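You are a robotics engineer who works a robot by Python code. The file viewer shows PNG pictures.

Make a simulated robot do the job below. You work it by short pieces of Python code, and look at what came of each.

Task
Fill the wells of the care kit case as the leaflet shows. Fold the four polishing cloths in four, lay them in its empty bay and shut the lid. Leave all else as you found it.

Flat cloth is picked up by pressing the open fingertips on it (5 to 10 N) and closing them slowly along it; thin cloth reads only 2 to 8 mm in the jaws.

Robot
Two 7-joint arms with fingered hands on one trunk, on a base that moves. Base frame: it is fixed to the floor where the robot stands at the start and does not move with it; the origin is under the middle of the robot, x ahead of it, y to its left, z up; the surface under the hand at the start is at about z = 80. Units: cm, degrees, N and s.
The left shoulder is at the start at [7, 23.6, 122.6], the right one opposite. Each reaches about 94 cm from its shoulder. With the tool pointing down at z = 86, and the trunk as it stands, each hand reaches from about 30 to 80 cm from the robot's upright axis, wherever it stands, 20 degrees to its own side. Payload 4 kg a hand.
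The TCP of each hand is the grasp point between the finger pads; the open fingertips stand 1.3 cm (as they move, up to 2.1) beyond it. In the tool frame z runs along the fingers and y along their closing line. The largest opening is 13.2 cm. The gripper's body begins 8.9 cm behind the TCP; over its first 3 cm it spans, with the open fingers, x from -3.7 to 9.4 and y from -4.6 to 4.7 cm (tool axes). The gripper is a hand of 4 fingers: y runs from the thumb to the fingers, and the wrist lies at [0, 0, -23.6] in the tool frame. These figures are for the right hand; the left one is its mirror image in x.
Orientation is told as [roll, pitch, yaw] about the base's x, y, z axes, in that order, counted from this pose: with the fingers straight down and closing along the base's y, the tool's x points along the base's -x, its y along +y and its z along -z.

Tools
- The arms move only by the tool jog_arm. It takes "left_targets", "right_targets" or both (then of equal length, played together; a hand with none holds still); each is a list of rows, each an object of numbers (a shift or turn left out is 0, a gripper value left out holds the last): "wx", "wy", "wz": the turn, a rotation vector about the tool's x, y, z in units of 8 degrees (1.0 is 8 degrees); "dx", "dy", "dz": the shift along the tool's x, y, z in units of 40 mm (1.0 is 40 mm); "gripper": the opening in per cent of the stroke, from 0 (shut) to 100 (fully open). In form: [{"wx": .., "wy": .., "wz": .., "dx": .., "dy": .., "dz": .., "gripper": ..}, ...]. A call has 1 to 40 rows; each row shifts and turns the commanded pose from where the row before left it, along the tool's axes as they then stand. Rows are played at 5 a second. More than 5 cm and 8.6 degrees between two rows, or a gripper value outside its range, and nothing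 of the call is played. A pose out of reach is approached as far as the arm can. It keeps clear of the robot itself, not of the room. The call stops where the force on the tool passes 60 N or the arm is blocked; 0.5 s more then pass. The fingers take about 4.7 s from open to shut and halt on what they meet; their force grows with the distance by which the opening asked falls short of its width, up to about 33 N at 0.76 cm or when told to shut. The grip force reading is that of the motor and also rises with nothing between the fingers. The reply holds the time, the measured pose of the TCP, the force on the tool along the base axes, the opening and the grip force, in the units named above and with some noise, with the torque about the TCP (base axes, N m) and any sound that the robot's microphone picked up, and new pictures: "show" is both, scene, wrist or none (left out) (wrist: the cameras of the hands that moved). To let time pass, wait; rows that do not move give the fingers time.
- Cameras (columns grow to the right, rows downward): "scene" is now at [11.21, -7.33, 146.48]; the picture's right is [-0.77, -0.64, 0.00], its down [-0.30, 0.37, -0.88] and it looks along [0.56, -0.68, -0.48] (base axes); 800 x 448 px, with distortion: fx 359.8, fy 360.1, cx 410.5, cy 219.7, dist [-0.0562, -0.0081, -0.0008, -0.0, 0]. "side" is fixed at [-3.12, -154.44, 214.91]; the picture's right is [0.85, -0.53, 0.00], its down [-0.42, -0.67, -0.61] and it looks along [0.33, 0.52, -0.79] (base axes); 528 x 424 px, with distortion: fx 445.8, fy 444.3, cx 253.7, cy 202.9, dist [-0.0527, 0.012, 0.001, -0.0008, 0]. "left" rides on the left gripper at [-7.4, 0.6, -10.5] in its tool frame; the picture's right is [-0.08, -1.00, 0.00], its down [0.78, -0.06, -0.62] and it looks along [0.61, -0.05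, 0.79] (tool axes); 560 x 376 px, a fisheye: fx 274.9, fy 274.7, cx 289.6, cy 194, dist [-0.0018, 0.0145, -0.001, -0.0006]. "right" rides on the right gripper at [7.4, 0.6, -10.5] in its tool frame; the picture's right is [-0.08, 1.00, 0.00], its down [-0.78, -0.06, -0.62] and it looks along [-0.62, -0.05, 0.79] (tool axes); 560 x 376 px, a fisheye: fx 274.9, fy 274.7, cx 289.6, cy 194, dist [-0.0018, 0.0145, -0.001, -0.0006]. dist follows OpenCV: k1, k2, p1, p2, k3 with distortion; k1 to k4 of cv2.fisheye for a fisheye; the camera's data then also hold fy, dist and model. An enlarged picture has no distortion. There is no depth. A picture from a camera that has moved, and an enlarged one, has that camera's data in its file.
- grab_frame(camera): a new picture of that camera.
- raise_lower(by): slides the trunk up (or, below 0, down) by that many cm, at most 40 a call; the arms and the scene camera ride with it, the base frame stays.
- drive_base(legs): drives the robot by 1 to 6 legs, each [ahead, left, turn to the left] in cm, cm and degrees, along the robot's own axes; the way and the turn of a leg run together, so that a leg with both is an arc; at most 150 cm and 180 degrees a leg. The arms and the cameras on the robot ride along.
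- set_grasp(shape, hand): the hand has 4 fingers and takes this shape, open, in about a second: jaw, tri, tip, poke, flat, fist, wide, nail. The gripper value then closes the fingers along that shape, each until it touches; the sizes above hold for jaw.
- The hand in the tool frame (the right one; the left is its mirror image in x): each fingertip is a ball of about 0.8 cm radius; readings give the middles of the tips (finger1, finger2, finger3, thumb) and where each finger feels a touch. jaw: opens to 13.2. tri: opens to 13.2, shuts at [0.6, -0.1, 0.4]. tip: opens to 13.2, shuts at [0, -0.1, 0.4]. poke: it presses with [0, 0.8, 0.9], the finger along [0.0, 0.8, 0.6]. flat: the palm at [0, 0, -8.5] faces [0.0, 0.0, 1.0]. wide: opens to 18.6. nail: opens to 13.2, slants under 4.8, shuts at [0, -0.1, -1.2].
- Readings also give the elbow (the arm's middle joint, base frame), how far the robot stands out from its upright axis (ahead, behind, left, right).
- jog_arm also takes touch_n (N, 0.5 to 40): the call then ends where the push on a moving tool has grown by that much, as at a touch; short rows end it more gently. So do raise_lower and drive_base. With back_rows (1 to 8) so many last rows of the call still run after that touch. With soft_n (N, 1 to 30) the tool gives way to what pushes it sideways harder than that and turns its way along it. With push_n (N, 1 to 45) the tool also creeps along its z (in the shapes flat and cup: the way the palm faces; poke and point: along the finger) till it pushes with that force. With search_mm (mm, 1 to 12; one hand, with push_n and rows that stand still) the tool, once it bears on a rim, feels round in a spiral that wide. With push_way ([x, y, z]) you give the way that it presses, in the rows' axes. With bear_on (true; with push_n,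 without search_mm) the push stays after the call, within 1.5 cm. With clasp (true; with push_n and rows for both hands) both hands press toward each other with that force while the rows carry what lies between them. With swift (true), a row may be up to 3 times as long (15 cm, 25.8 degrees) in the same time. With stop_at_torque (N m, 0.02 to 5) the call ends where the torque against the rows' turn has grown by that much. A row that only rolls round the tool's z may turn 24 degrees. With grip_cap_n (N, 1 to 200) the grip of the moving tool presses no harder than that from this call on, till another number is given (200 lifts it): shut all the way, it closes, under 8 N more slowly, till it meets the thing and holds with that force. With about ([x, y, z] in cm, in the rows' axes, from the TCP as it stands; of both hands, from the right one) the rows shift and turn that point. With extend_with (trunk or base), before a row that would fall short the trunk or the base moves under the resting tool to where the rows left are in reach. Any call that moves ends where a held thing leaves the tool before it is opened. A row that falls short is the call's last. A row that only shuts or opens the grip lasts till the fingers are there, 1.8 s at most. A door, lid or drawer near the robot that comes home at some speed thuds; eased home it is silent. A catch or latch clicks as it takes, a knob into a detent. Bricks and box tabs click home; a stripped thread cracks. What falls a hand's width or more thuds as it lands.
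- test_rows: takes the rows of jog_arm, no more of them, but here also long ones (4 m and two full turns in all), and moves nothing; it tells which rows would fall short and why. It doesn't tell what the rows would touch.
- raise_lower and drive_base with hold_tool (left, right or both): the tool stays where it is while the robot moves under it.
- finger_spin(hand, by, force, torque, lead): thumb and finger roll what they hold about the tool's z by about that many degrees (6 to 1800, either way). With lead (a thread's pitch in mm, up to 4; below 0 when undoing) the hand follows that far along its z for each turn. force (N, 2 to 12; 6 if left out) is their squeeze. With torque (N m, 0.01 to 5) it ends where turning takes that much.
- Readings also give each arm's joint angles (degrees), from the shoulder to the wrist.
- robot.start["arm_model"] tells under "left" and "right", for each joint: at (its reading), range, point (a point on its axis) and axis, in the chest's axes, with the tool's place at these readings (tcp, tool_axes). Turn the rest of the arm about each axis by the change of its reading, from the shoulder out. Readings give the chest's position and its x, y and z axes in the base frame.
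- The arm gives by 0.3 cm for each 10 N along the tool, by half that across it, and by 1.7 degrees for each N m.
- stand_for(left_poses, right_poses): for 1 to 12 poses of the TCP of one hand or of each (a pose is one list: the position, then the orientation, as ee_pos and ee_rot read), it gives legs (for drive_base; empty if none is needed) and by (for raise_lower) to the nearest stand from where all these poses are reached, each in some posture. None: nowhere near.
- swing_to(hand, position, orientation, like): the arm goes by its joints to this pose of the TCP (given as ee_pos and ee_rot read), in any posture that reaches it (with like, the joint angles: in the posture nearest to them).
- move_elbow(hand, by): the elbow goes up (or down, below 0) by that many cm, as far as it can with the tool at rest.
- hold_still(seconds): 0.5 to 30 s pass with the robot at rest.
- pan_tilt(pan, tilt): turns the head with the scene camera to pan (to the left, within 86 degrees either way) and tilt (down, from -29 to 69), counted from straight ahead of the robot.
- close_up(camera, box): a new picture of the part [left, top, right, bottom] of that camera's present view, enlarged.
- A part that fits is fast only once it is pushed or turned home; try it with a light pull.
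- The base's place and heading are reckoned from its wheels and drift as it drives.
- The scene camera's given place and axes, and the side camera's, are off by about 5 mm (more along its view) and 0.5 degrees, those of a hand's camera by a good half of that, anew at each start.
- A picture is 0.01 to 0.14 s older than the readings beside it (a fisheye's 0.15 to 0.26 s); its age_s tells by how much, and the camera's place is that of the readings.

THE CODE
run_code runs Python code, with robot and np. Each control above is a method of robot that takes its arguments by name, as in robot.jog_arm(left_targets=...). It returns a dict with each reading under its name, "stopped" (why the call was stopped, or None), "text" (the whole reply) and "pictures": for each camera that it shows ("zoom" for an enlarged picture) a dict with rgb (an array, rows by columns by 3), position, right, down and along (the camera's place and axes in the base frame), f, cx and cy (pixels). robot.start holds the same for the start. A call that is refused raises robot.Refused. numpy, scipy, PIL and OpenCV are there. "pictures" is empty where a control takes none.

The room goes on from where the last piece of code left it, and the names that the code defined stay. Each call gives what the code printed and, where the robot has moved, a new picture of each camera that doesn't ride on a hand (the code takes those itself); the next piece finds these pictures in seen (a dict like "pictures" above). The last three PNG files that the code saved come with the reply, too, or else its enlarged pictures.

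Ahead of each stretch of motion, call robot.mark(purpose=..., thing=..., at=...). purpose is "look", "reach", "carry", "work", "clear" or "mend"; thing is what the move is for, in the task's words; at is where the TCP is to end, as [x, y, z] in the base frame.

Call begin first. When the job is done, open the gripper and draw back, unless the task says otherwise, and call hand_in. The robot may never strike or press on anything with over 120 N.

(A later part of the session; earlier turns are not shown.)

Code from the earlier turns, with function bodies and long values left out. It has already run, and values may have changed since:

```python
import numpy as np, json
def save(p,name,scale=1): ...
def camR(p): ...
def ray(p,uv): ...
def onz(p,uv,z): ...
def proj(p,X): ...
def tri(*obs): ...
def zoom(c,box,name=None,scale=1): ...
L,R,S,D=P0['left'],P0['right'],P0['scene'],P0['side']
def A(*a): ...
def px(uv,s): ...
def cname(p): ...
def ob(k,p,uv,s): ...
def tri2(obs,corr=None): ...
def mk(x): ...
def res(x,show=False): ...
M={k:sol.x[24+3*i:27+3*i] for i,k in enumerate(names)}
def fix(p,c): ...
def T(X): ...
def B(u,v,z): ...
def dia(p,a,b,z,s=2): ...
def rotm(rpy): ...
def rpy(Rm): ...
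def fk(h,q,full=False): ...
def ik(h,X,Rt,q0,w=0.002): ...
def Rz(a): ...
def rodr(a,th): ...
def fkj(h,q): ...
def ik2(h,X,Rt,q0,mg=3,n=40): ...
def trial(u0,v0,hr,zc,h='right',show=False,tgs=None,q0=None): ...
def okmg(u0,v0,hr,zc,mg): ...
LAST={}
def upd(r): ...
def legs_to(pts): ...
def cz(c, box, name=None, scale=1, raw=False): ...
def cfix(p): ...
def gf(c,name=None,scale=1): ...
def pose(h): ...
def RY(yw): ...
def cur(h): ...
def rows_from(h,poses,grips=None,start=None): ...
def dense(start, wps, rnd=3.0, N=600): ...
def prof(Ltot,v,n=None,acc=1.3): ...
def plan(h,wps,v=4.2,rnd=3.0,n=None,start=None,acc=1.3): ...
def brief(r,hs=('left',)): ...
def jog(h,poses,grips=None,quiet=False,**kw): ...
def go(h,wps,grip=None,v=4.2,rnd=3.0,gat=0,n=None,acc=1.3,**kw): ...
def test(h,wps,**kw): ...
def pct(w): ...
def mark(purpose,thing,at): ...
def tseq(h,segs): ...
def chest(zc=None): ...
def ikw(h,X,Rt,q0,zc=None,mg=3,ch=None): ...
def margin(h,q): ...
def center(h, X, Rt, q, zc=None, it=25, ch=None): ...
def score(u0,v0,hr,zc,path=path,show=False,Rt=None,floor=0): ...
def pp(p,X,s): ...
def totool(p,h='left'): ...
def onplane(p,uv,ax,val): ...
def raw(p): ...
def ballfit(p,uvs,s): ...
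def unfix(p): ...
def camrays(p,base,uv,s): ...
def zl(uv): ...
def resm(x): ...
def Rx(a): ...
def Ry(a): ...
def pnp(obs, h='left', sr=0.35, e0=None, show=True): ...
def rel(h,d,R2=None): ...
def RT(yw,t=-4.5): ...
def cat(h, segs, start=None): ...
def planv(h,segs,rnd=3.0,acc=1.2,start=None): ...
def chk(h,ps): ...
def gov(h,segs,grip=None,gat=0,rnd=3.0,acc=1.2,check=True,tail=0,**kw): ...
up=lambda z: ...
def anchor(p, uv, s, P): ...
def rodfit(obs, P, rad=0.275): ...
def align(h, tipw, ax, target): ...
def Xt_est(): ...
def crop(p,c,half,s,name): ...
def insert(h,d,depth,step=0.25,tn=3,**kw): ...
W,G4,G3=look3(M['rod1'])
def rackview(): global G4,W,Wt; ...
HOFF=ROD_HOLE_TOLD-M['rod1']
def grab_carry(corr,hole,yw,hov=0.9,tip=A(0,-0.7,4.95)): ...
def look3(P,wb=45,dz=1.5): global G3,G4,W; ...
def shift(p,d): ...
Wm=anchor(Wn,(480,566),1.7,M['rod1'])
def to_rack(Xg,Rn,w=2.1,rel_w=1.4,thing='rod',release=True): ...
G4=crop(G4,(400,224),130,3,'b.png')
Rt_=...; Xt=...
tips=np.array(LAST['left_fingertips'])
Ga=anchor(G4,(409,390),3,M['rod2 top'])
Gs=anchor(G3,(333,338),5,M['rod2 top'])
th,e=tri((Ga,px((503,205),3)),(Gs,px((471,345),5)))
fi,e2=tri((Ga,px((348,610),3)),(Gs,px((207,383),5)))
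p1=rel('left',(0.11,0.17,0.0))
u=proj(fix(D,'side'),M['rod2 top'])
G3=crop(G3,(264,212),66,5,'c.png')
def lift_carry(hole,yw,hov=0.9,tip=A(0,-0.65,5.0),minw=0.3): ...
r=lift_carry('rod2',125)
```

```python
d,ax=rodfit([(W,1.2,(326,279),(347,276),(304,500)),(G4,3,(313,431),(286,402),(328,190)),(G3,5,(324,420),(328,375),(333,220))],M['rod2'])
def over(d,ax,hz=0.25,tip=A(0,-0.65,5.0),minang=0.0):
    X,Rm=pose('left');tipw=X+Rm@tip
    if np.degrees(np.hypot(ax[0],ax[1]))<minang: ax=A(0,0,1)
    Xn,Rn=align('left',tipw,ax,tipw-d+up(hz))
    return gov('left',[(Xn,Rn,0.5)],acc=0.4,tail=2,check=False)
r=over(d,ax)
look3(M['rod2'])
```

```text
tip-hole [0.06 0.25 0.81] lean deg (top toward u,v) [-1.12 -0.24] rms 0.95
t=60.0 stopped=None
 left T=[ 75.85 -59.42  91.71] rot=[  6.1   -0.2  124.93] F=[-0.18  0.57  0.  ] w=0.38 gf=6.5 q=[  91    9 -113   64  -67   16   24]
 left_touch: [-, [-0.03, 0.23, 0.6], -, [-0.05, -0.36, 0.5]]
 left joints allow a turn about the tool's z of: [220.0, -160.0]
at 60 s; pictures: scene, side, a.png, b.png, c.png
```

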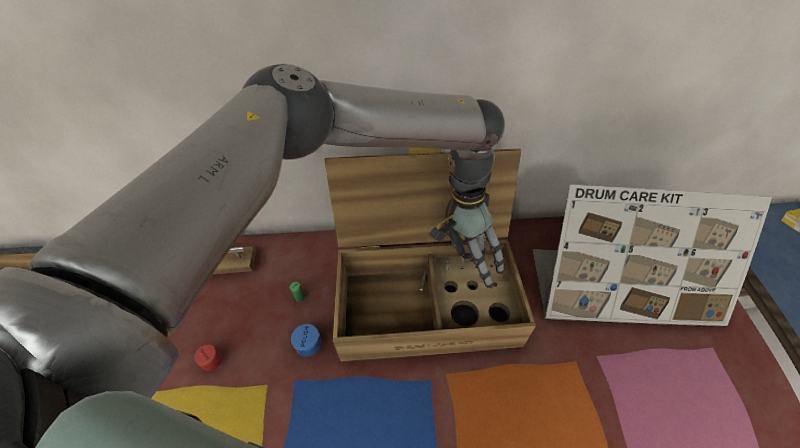

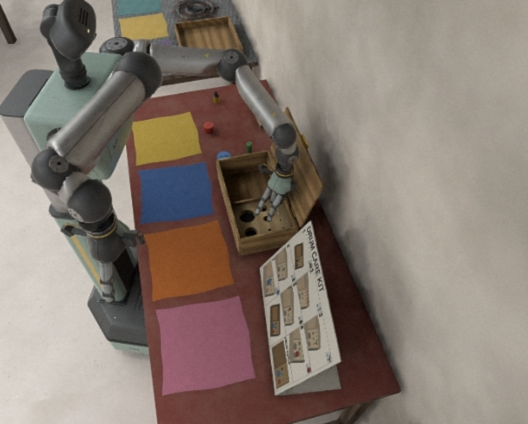

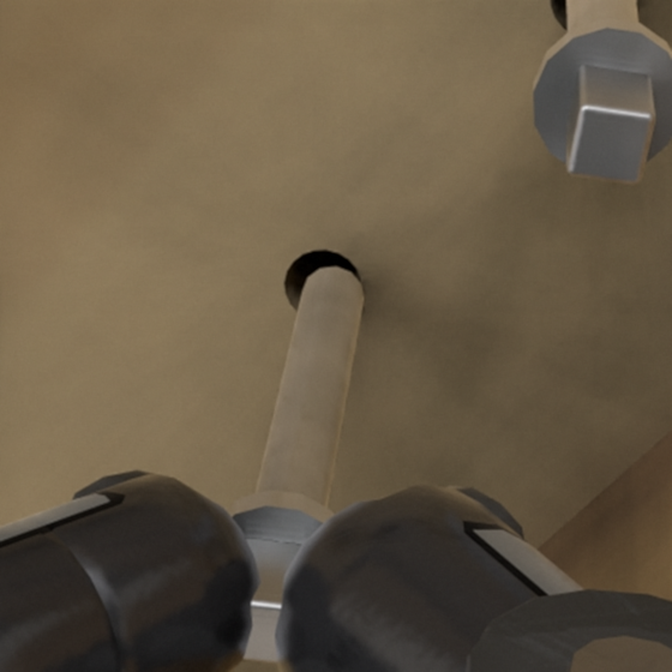

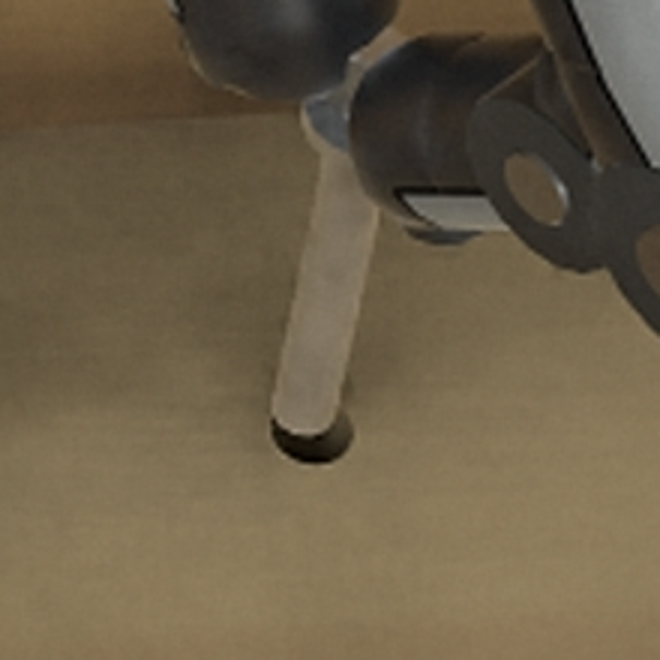

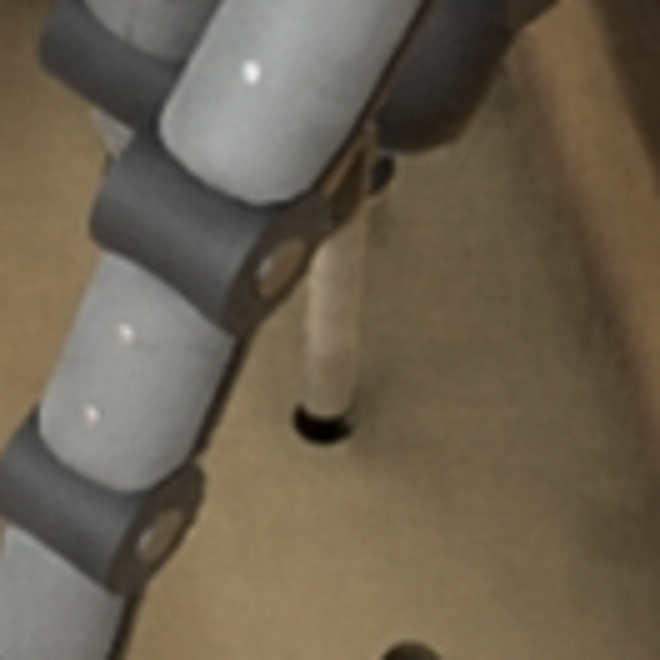

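```python
d,ax=rodfit([(W,1.2,(323,285),(334,266),(293,490)),(G4,3,(313,431),(302,436),(345,220))  ,(G3,5,(324,420),(328,419),(337,260))],M['rod2'])
def insert(h,d,depth,step=0.25,tn=3,**kw):
    X,Rm=cur(h);z0=pose(h)[0][2];X1=X-A(d[0],d[1],0);tot=d[2]+depth;n=int(np.ceil(tot/step))
    ps=([(X1,Rm)] if np.hypot(d[0],d[1])>0.04 else [])+[(X1-up(tot*i/n),Rm) for i in range(1,n+1)]
    r=jog(h,ps,touch_n=tn,**kw);print('depth reached',round(z0-pose(h)[0][2]-d[2],2));return r
r=insert('left',d,2.05,tn=2.5)
look3(M['rod2'])
```

```text
tip-hole [0.05 0.07 0.26] lean deg (top toward u,v) [ 0.1  -0.17] rms 0.83
t=62.8 stopped=stopped in row 11 (left hand): the force on the tool changed by as much as was asked; the commanded pose now lies on the row's line, as far along as the tool got
 left T=[ 75.78 -59.47  89.71] rot=[  6.1   -0.2  124.93] F=[0.13 0.57 0.7 ] w=0.38 gf=7.3 q=[  88    8 -114   62  -65   16   23]
 left_touch: [-, [-0.03, 0.2, 0.66], -, [-0.03, -0.37, 0.43]]
 left joints allow a turn about the tool's z of: [220.0, -160.0]
 stopped in row 11 (left hand): the force on the tool changed by as much as was asked; the commanded pose now lies on the row's line, as far along as the tool got
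depth reached 1.74
at 63 s; pictures: scene, side, a.png, b.png, c.png
```

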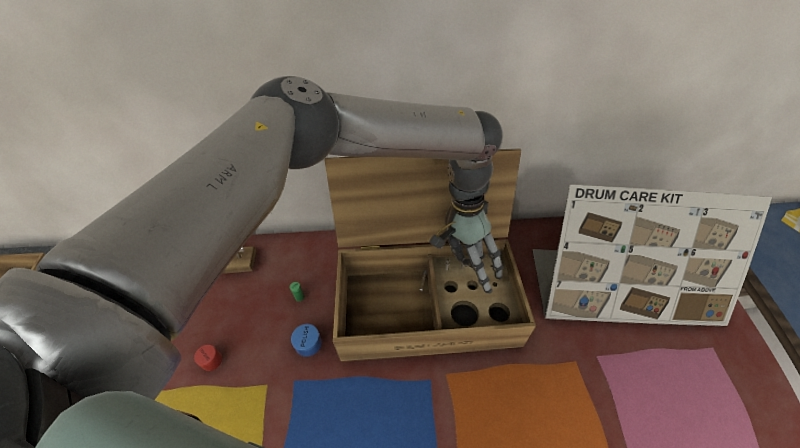

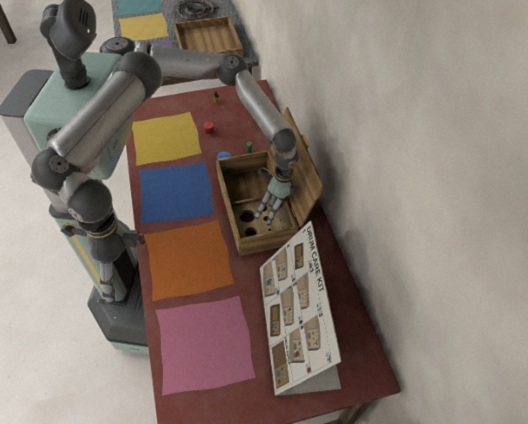

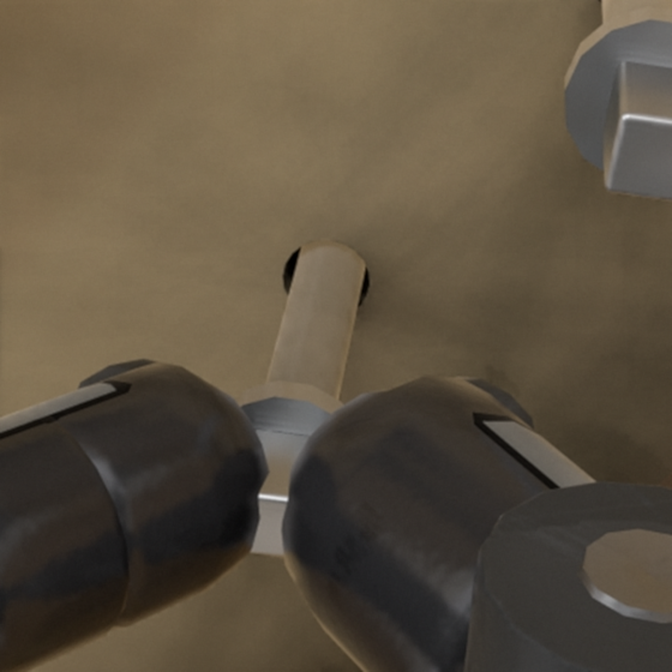

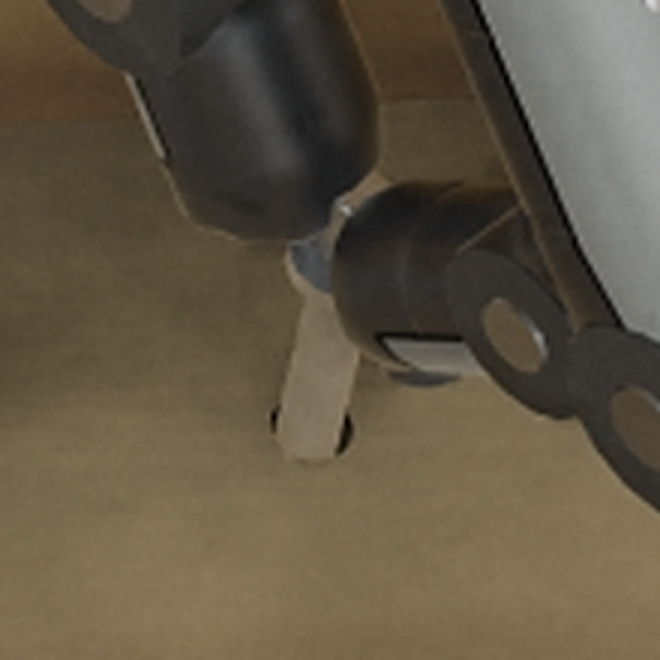

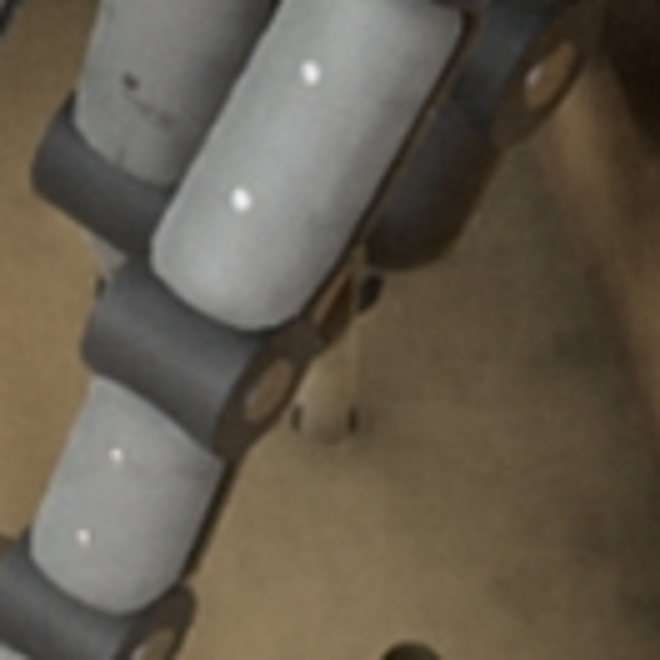

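```python
Xg=B(85.02,11.65,85.98)
r=to_rack(Xg,RT(92))
rackview()
u=proj(fix(D,'side'),M['rod1 top']);G3=cz('side',[u[0]-40,u[1]-32,u[0]+40,u[1]+32],None);G3=crop(G3,(264,212),66,5,'c.png')
```

```text
t=70.6 stopped=None
 left T=[84.96 11.68 85.98] rot=[ 4.8  -0.1  92.13] F=[0.01 0.63 0.3 ] w=1.98 gf=0.2 q=[  73   53 -139   18  -54   52  -80]
 left joints allow a turn about the tool's z of: [100.0, -250.0]
at 71 s; pictures: scene, side, a.png, c.png
```

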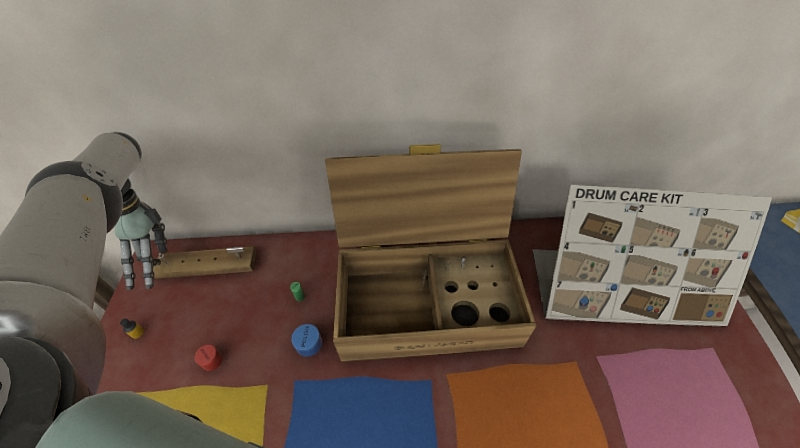

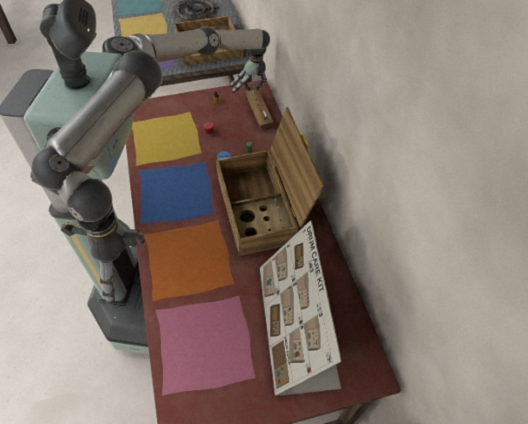

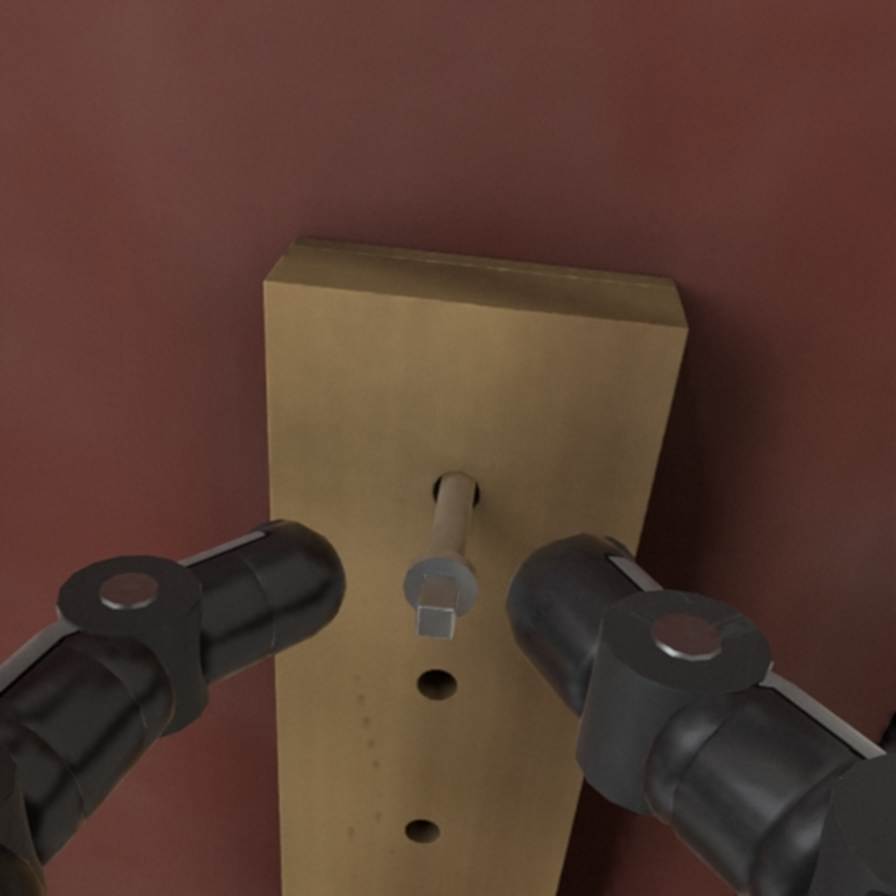

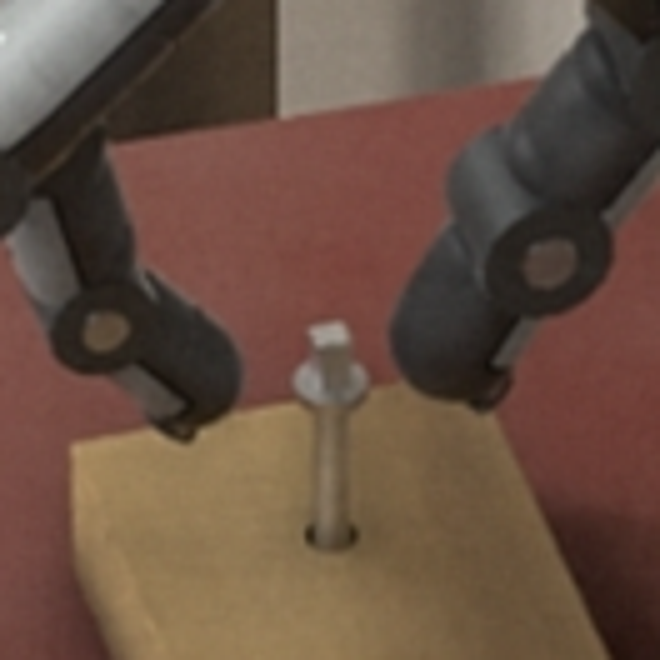

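```python
Xt,Rt_=pnp([(W,(435,621),1.6,M['rod1 top']),(W,(457,491),1.6,M['rod1 h']),(W,(437,684),1.6,M['rod2 h']),(W,(422,831),1.6,M['rod3 h']),(W,(264,282),1.6,M['rack FL']),(W,(688,326),1.6,M['rack BL'])])
tp=Rt_.T@(M['rod1 top']-Xt);print(tp)
def pinch(corr):
    p1=rel('left',corr)
    r=jog('left',[p1,p1,p1,p1],[None,None,0,0],grip_cap_n=7);return r
r=pinch(np.clip(tp-A(0.02,-0.17,-0.05),-0.2,0.2))
if r['left_width']>0.42:
    r=lift_carry('rod3',125,hov=0.7,tip=A(0,-0.55,5.0))
    look3(M['rod3'])
else: Wk=cz('left',[250,140,330,220],'a.png',1.3)
```

```text
true-told [-0.43  0.65  0.4 ] rot [ 0.18  0.11 -0.2 ] rms 0.44 sd [0.01 0.03 0.05]
[ 0.08 -0.2   0.04]
t=72.5 stopped=None
 left T=[85.   11.64 85.95] rot=[ 4.7  -0.1  92.13] F=[0.23 0.6  2.8 ] w=0.42 gf=5.1 q=[  73   53 -139   18  -54   52  -80]
 left_touch: [-, [0.09, 0.39, 0.76], -, [0.1, -0.51, 0.79]]
 left joints allow a turn about the tool's z of: [100.0, -250.0]
at 73 s; pictures: scene, side, a.png
```

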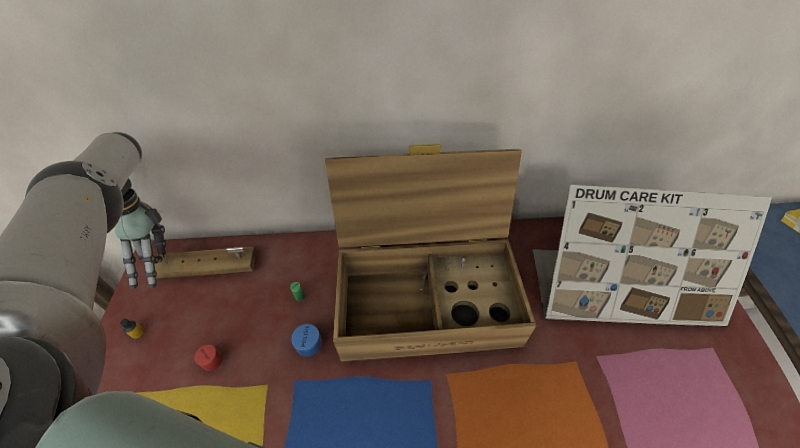

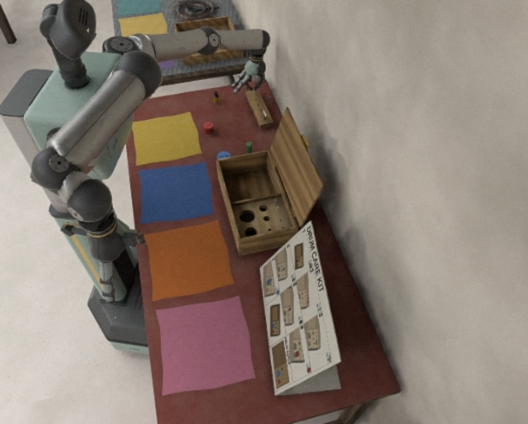

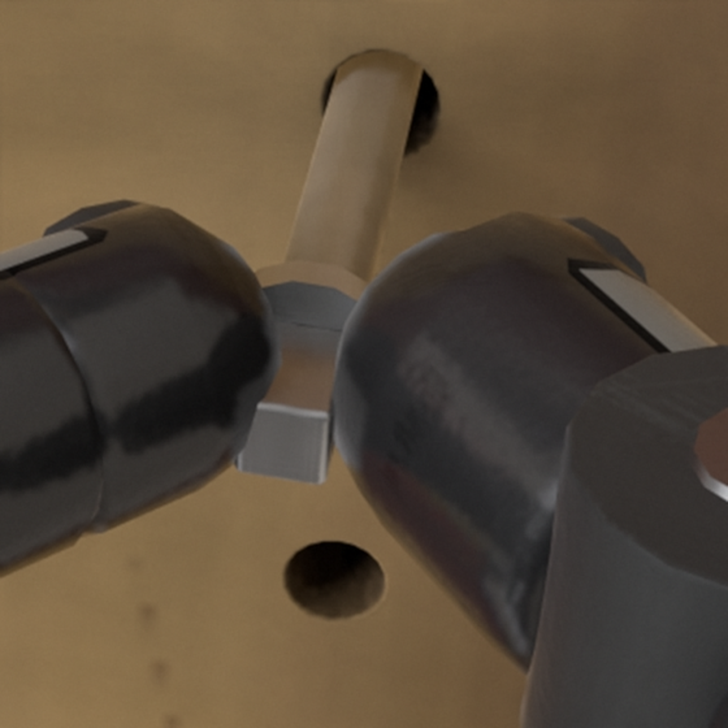

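```python
r=lift_carry('rod3',125,hov=0.9,tip=A(0,-0.7,4.95))
look3(M['rod3'])
```

```text
t=73.8 stopped=None
 left T=[85.03 11.63 88.47] rot=[ 4.7  -0.1  92.13] F=[-0.12  0.7   0.2 ] w=0.29 gf=6.6 q=[  78   55 -137   20  -60   48  -85]
 left_touch: [-, [-0.09, 0.29, 0.66], -, [0.02, -0.29, 0.52]]
 left joints allow a turn about the tool's z of: [90.0, -260.0]
weak hold
Traceback (most recent call last):
  File "code53", line 3, in <module>
    look3(M['rod3'])
    ~~~~~^^^^^^^^^^^
  File "code39", line 13, in look3
    Gl=gf('left');u=proj(Gl,P+HOFF);W=cz('left',[u[0]-wb,u[1]-wb+10,u[0]+wb,u[1]+wb+10],'a.png',1.2)
                                      ~~^^^^^^^^^^^^^^^^^^^^^^^^^^^^^^^^^^^^^^^^^^^^^^^^^^^^^^^^^^^^
  File "code15", line 9, in cz
    p=robot.close_up(camera=c,box=[float(b) for b in box])['pictures']['zoom']
      ~~~~~~~~~~~~~~^^^^^^^^^^^^^^^^^^^^^^^^^^^^^^^^^^^^^^
Refused: 448.58808910646377 is not a number from 0 to 376
at 74 s; pictures: scene, side
```

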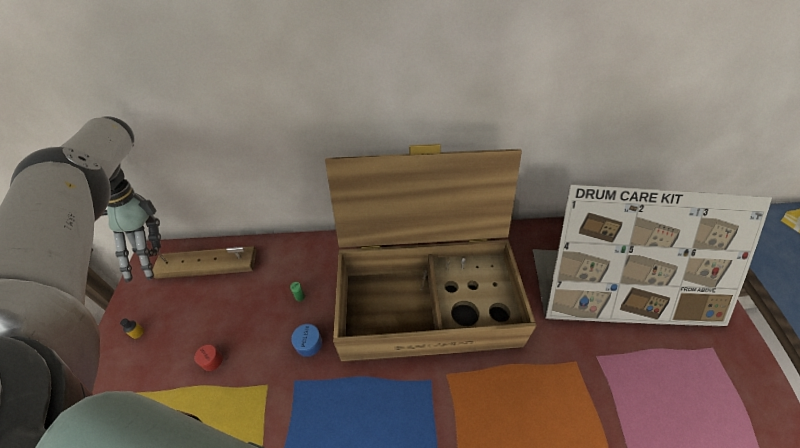

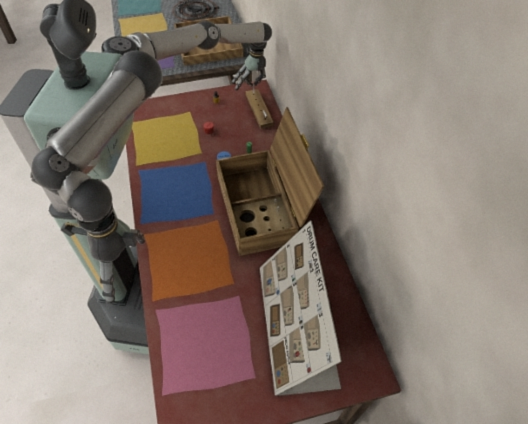

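```python
Wk=cz('left',[245,130,335,220],'a.png',1.4)
u=proj(fix(D,'side'),M['rod1 top']+up(1.5));G3=cz('side',[u[0]-40,u[1]-32,u[0]+40,u[1]+32],None);G3=crop(G3,(264,212),66,5,'c.png')
print(LAST['left_fingertips'])
```

```text
[[-2.27, 8.75, 0.06], [-0.01, 0.83, 0.51], [2.34, 8.26, 0.14], [-0.03, -0.96, 0.34]]
at 74 s; pictures: a.png, c.png
```

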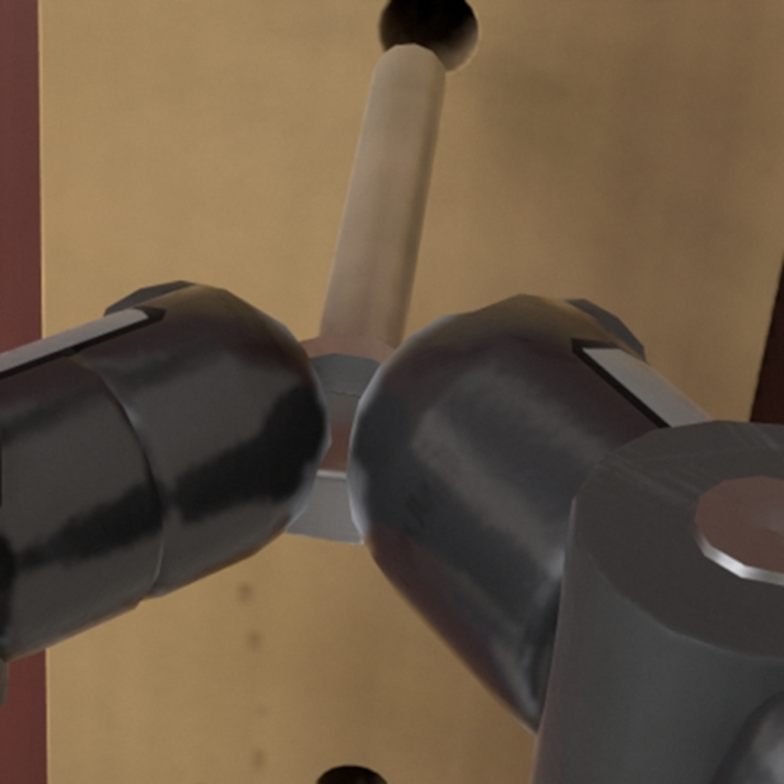

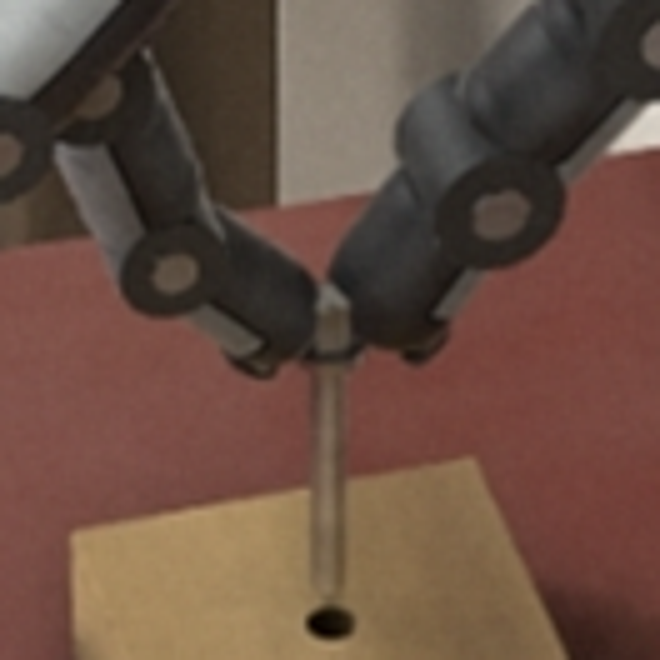

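```python
def carry(hole,yw,X0,hov=0.9,tip=A(0,-0.65,5.0)):
    Rc0=cur('left')[1];Rn=RT(yw,-5.2);Xh=M[hole]+HOFF+up(hov)-Rn@tip;vv=T(Xh)[1]
    return gov('left',[(X0+up(6),Rc0,2.5),(B(76,-13,96),RT(92+(yw-92)*.35),3.6),(B(73,-30,97.5),RT(92+(yw-92)*.7),3.6),(B(74,vv+6,97.5),Rn,3.6),(Xh+up(3.5),Rn,2.5),(Xh,Rn,1.2)],rnd=[2,4,4,3,1.5],acc=0.8,tail=2)
r=carry('rod3',118,cur('left')[0]-up(2.6),hov=0.8,tip=A(0,-0.45,5.0));print(r['left_fingertips'])
look3(M['rod3'])
```

```text
t=80.9 stopped=None
 left T=[ 75.88 -62.67  92.14] rot=[  5.5    0.1  117.93] F=[ 0.32 -0.    0.3 ] w=0.29 gf=6.8 q=[  90    2 -114   55  -68   19   16]
 left_touch: [-, [0.0, 0.3, 0.59], -, [0.0, -0.33, 0.53]]
 left joints allow a turn about the tool's z of: [210.0, -170.0]
[[-2.32, 7.77, 0.32], [-0.01, 0.83, 0.51], [2.3, 7.71, 0.38], [-0.03, -0.96, 0.34]]
at 81 s; pictures: scene, side, a.png, b.png, c.png
```

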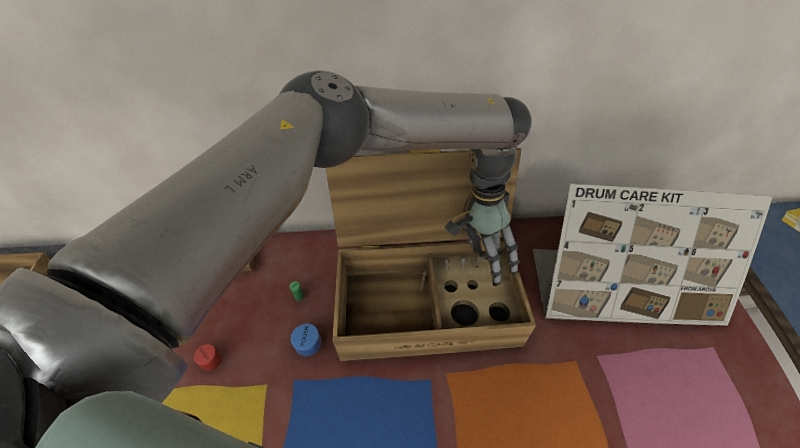

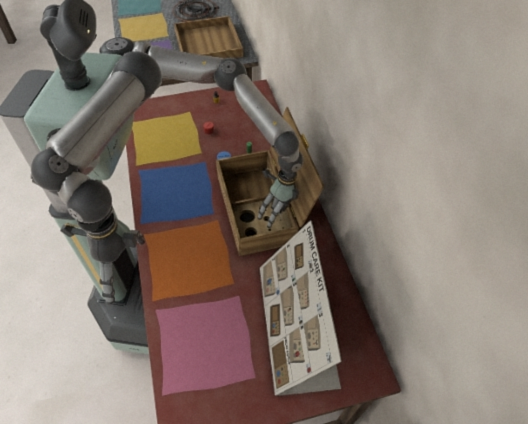

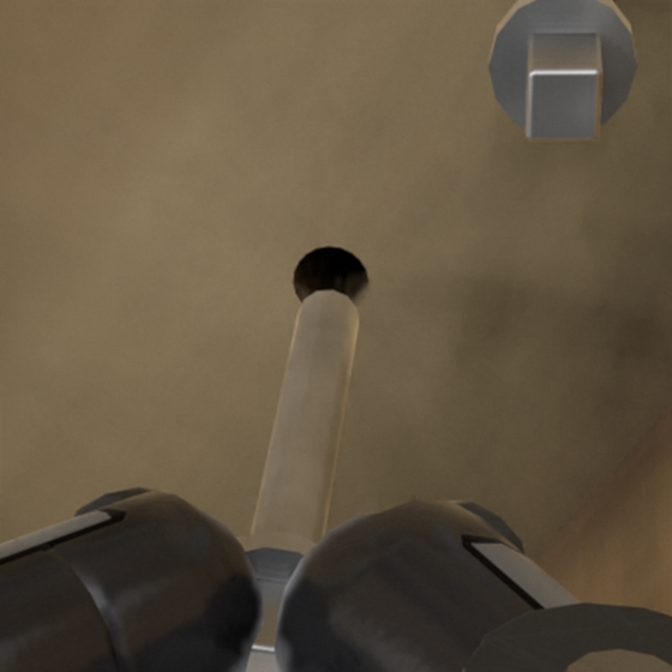

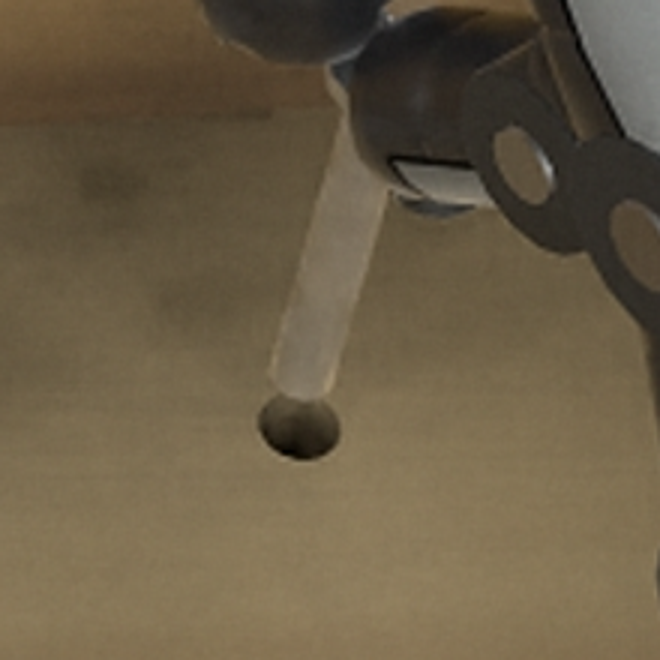

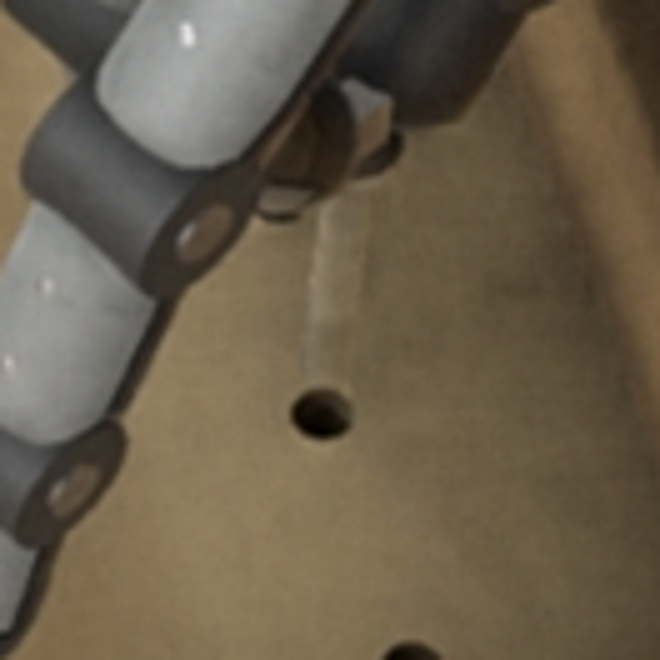

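```python
d,ax=rodfit([(W,1.2,(331,280),(331,290),(289,535)),(G4,3,(300,427),(298,401),(352,200)),(G3,5,(322,414),(325,390),(342,230))],M['rod3'])
r=over(d,ax,hz=0.2,minang=2.0)
look3(M['rod3'])
```

```text
tip-hole [0.02 0.04 0.76] lean deg (top toward u,v) [ 0.77 -0.99] rms 0.77
t=81.8 stopped=None
 left T=[ 75.83 -62.68  91.55] rot=[  5.5    0.1  117.93] F=[0.1  0.35 0.1 ] w=0.29 gf=6.8 q=[  90    2 -114   54  -68   19   15]
 left_touch: [-, [0.06, 0.24, 0.61], -, [-0.03, -0.28, 0.53]]
 left joints allow a turn about the tool's z of: [210.0, -170.0]
at 82 s; pictures: scene, side, a.png, b.png, c.png
```

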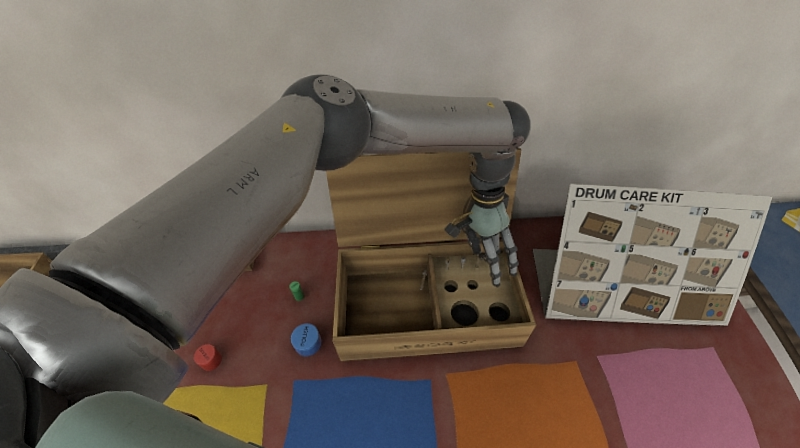

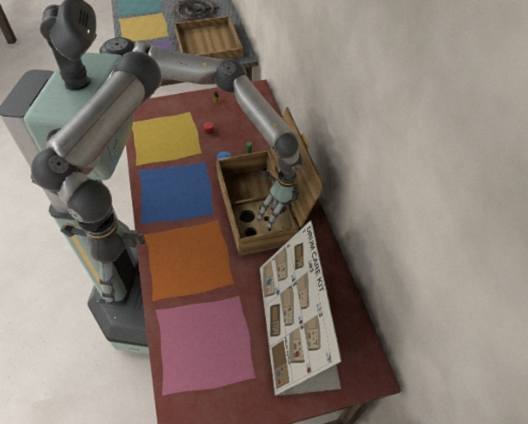

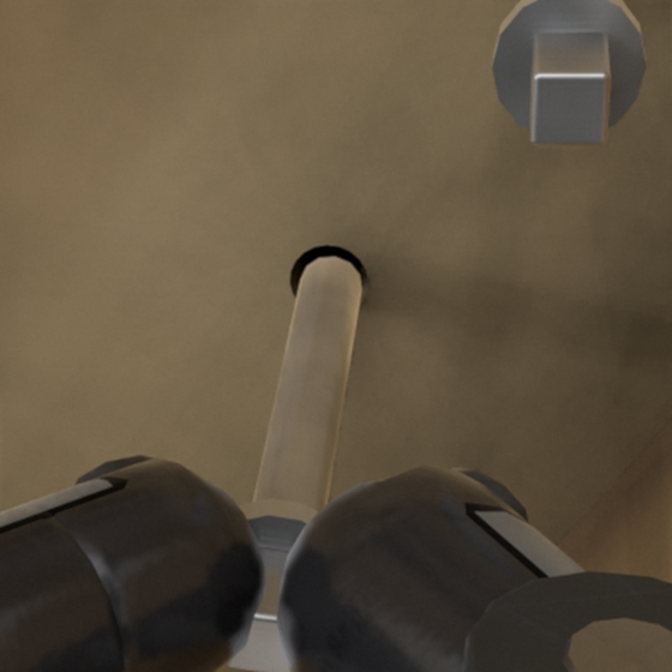

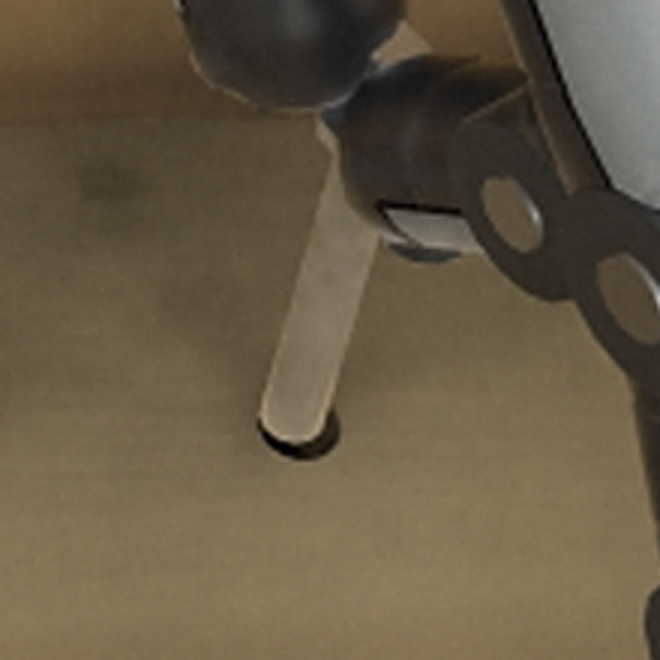

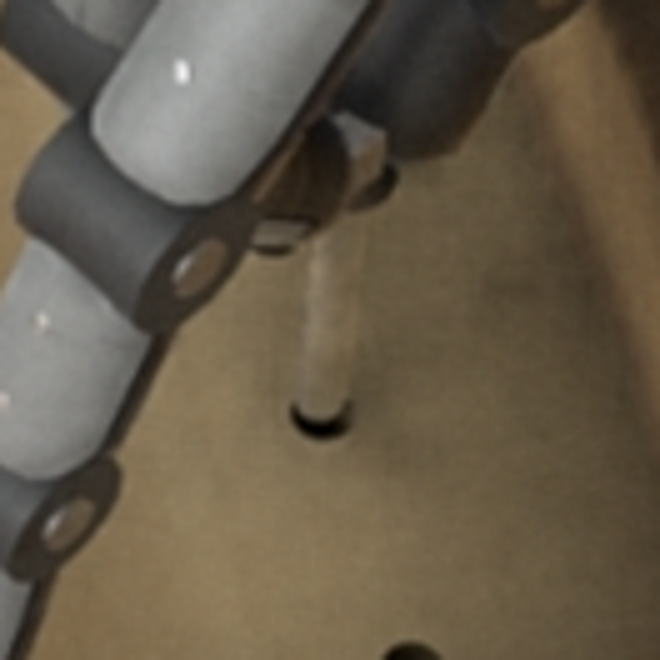

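```python
d,ax=rodfit([(W,1.2,(329,280),(333,256),(290,500)),(G4,3,(300,427),(289,444),(345,240)),(G3,5,(322,414),(322,423),(337,260))],M['rod3'])
r=insert('left',d,2.0,tn=2.5)
print(r['left_fingertips'])
Ga2=cz('scene',[385,262,465,307],'b.png',1.5)
Wk=cz('left',[245,110,335,200],'a.png',1.0)
```

```text
tip-hole [0.   0.04 0.15] lean deg (top toward u,v) [ 0.5  -1.07] rms 0.84
t=84.5 stopped=stopped in row 10 (left hand): the force on the tool changed by as much as was asked; the commanded pose now lies on the row's line, as far along as the tool got
 left T=[ 75.81 -62.74  89.7 ] rot=[  5.4    0.2  117.93] F=[0.13 0.57 1.2 ] w=0.26 gf=6.9 q=[  88    1 -115   52  -67   18   15]
 left_touch: [-, [-0.05, 0.29, 0.59], -, [0.02, -0.23, 0.6]]
 left joints allow a turn about the tool's z of: [210.0, -170.0]
 stopped in row 10 (left hand): the force on the tool changed by as much as was asked; the commanded pose now lies on the row's line, as far along as the tool got
depth reached 1.7
[[-2.32, 7.77, 0.32], [0.01, 0.82, 0.53], [2.3, 7.71, 0.38], [-0.03, -0.96, 0.34]]
at 85 s; pictures: scene, side, b.png, a.png
```

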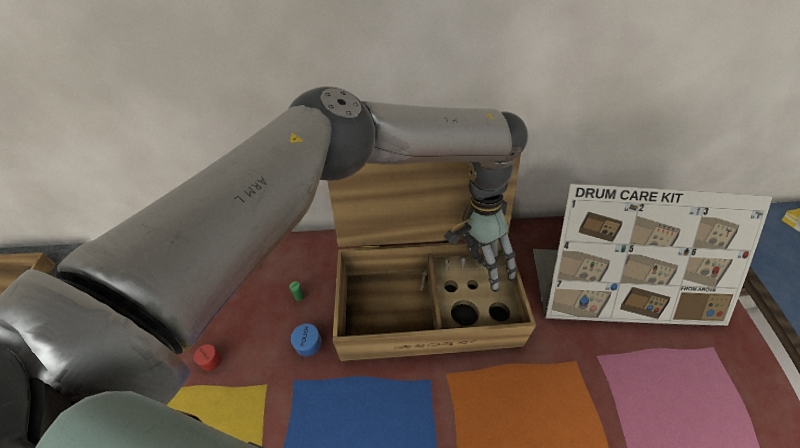

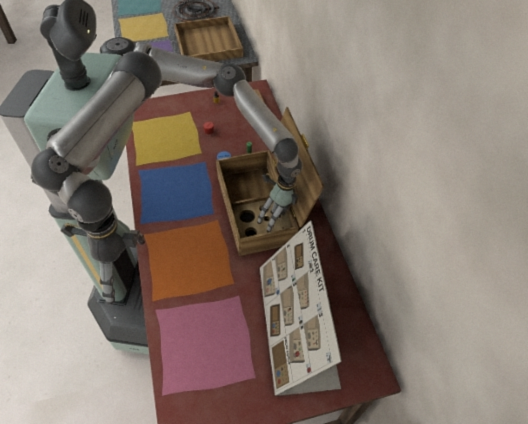

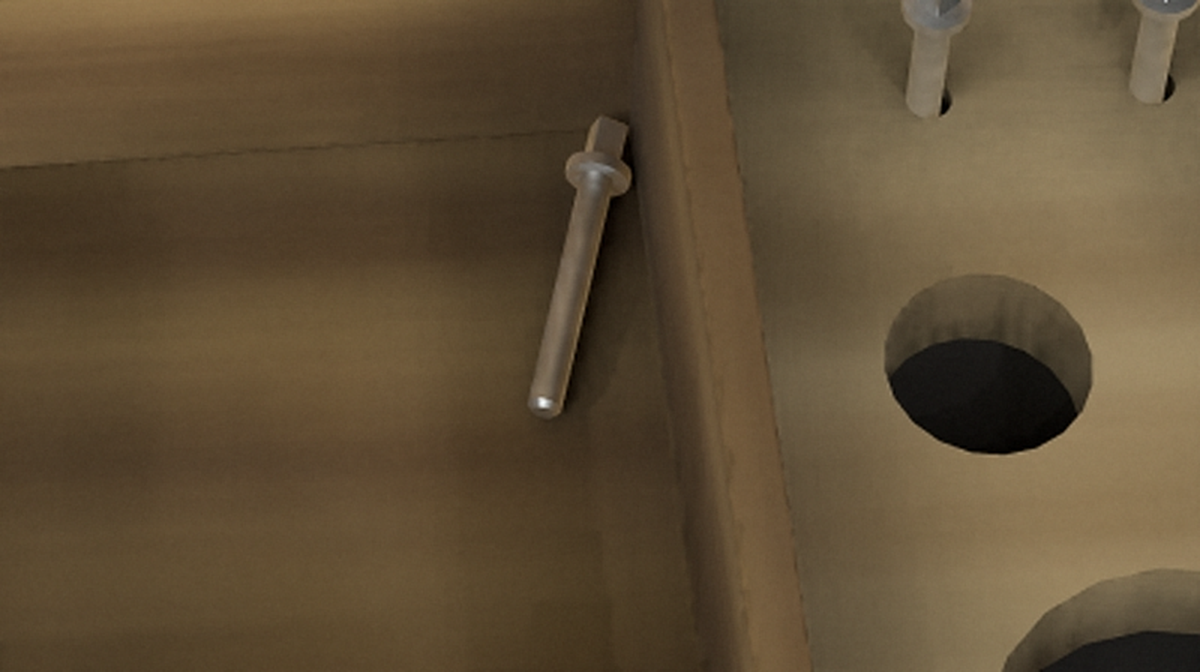

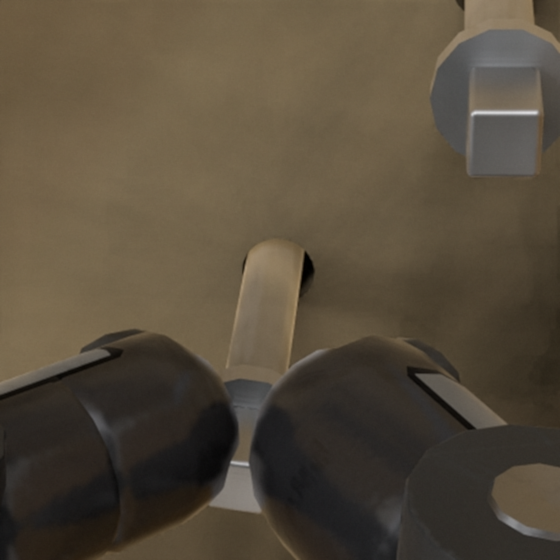

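```python
Gm=anchor(Ga2,(929,100),1.5,M['rod1'])
for n,a,b in(('tip',(611,208),(545,405)),('collar',(700,390),(598,173)),('head end',(714,425),(612,128)),('corner',(714,444),(636,127))):
    X,e=tri((Wm,px(a,1.7)),(Gm,px(b,1.5)));M['f '+n]=X;print(n,T(X),e)
print(np.linalg.norm(M['f tip']-M['f head end']))
zf=M['f corner'][2]
print('floor edge', T(onz(Gm,px((10,168),1.5),zf)),T(onz(Gm,px((688,560),1.5),zf)))
print('divider top',T(onz(Gm,px((702,300),1.5),87.97)),T(onz(Gm,px((757,300),1.5),87.97)))
```

```text
tip [ 73.8  -49.41  81.43] [0.09, 0.09]
collar [ 77.62 -50.6   81.95] [0.07, 0.07]
head end [ 78.35 -50.89  82.1 ] [0.06, 0.06]
corner [ 79.   -51.34  81.1 ] [0.03, 0.03]
4.835191354131952
floor edge [ 78.99 -41.21  81.1 ] [ 71.14 -51.26  81.1 ]
divider top [ 71.42 -51.21  87.97] [ 71.36 -51.99  87.97]
at 85 s; pictures: none, as the robot has not moved
```

```python
X0,R0_=cur('left')
mark('clear','rod',X0+up(3))
jog('left',[(X0,R0_)],[pct(1.3)],quiet=True)
Rd=RY(70)@Ry(10)@Rx(-4)
mark('mend','fallen rod',B(72,-48.5,83))
r=gov('left',[(X0+B(-0.2,0,2.5),R0_,1.5),(B(72.5,-55,96),RT(100),4),(B(69,-47,95),Rd,4)],rnd=[1,3])
r=upd(robot.set_grasp(shape='jaw',hand='left'))
rodax=(M['f tip']-M['f head end']);rodax[2]=0;rodax/=np.linalg.norm(rodax)
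Cp=M['f tip']-rodax*0.9;Cp[2]=81.3+0.33+0.275+0.9
thumb4=A(0,-2.98,0.8)
Xd=Cp+HOFF-Rd@thumb4
print(T(Xd))
ps=planv('left',[(B(70,-47.5,92),Rd,0.6)],acc=0.5)
r=jog('left',ps+[ps[-1]]*3,[pct(4)]+[None]*(len(ps)+2));print(r['left_fingertips'])
```

```text
t=88.7 stopped=None
 left T=[ 69.04 -46.94  95.06] rot=[ 4.2   9.6  70.23] F=[0.2  0.38 0.1 ] w=1.41 gf=0.1 q=[  98   36 -116  104  -61    9  -21]
 left joints allow a turn about the tool's z of: [160.0, -200.0]
[ 72.21 -49.19  83.83]
t=92.0 stopped=None
 left T=[ 69.98 -47.45  92.02] rot=[ 4.2   9.6  70.23] F=[-0.06  0.19  0.3 ] w=4.22 gf=0.0 q=[  95   34 -117   99  -59    8  -24]
 left joints allow a turn about the tool's z of: [160.0, -200.0]
[[-2.32, 2.76, 0.5], [-0.01, 2.8, 0.48], [2.3, 2.76, 0.56], [0.01, -3.18, 0.4]]
at 92 s; pictures: scene, side
```

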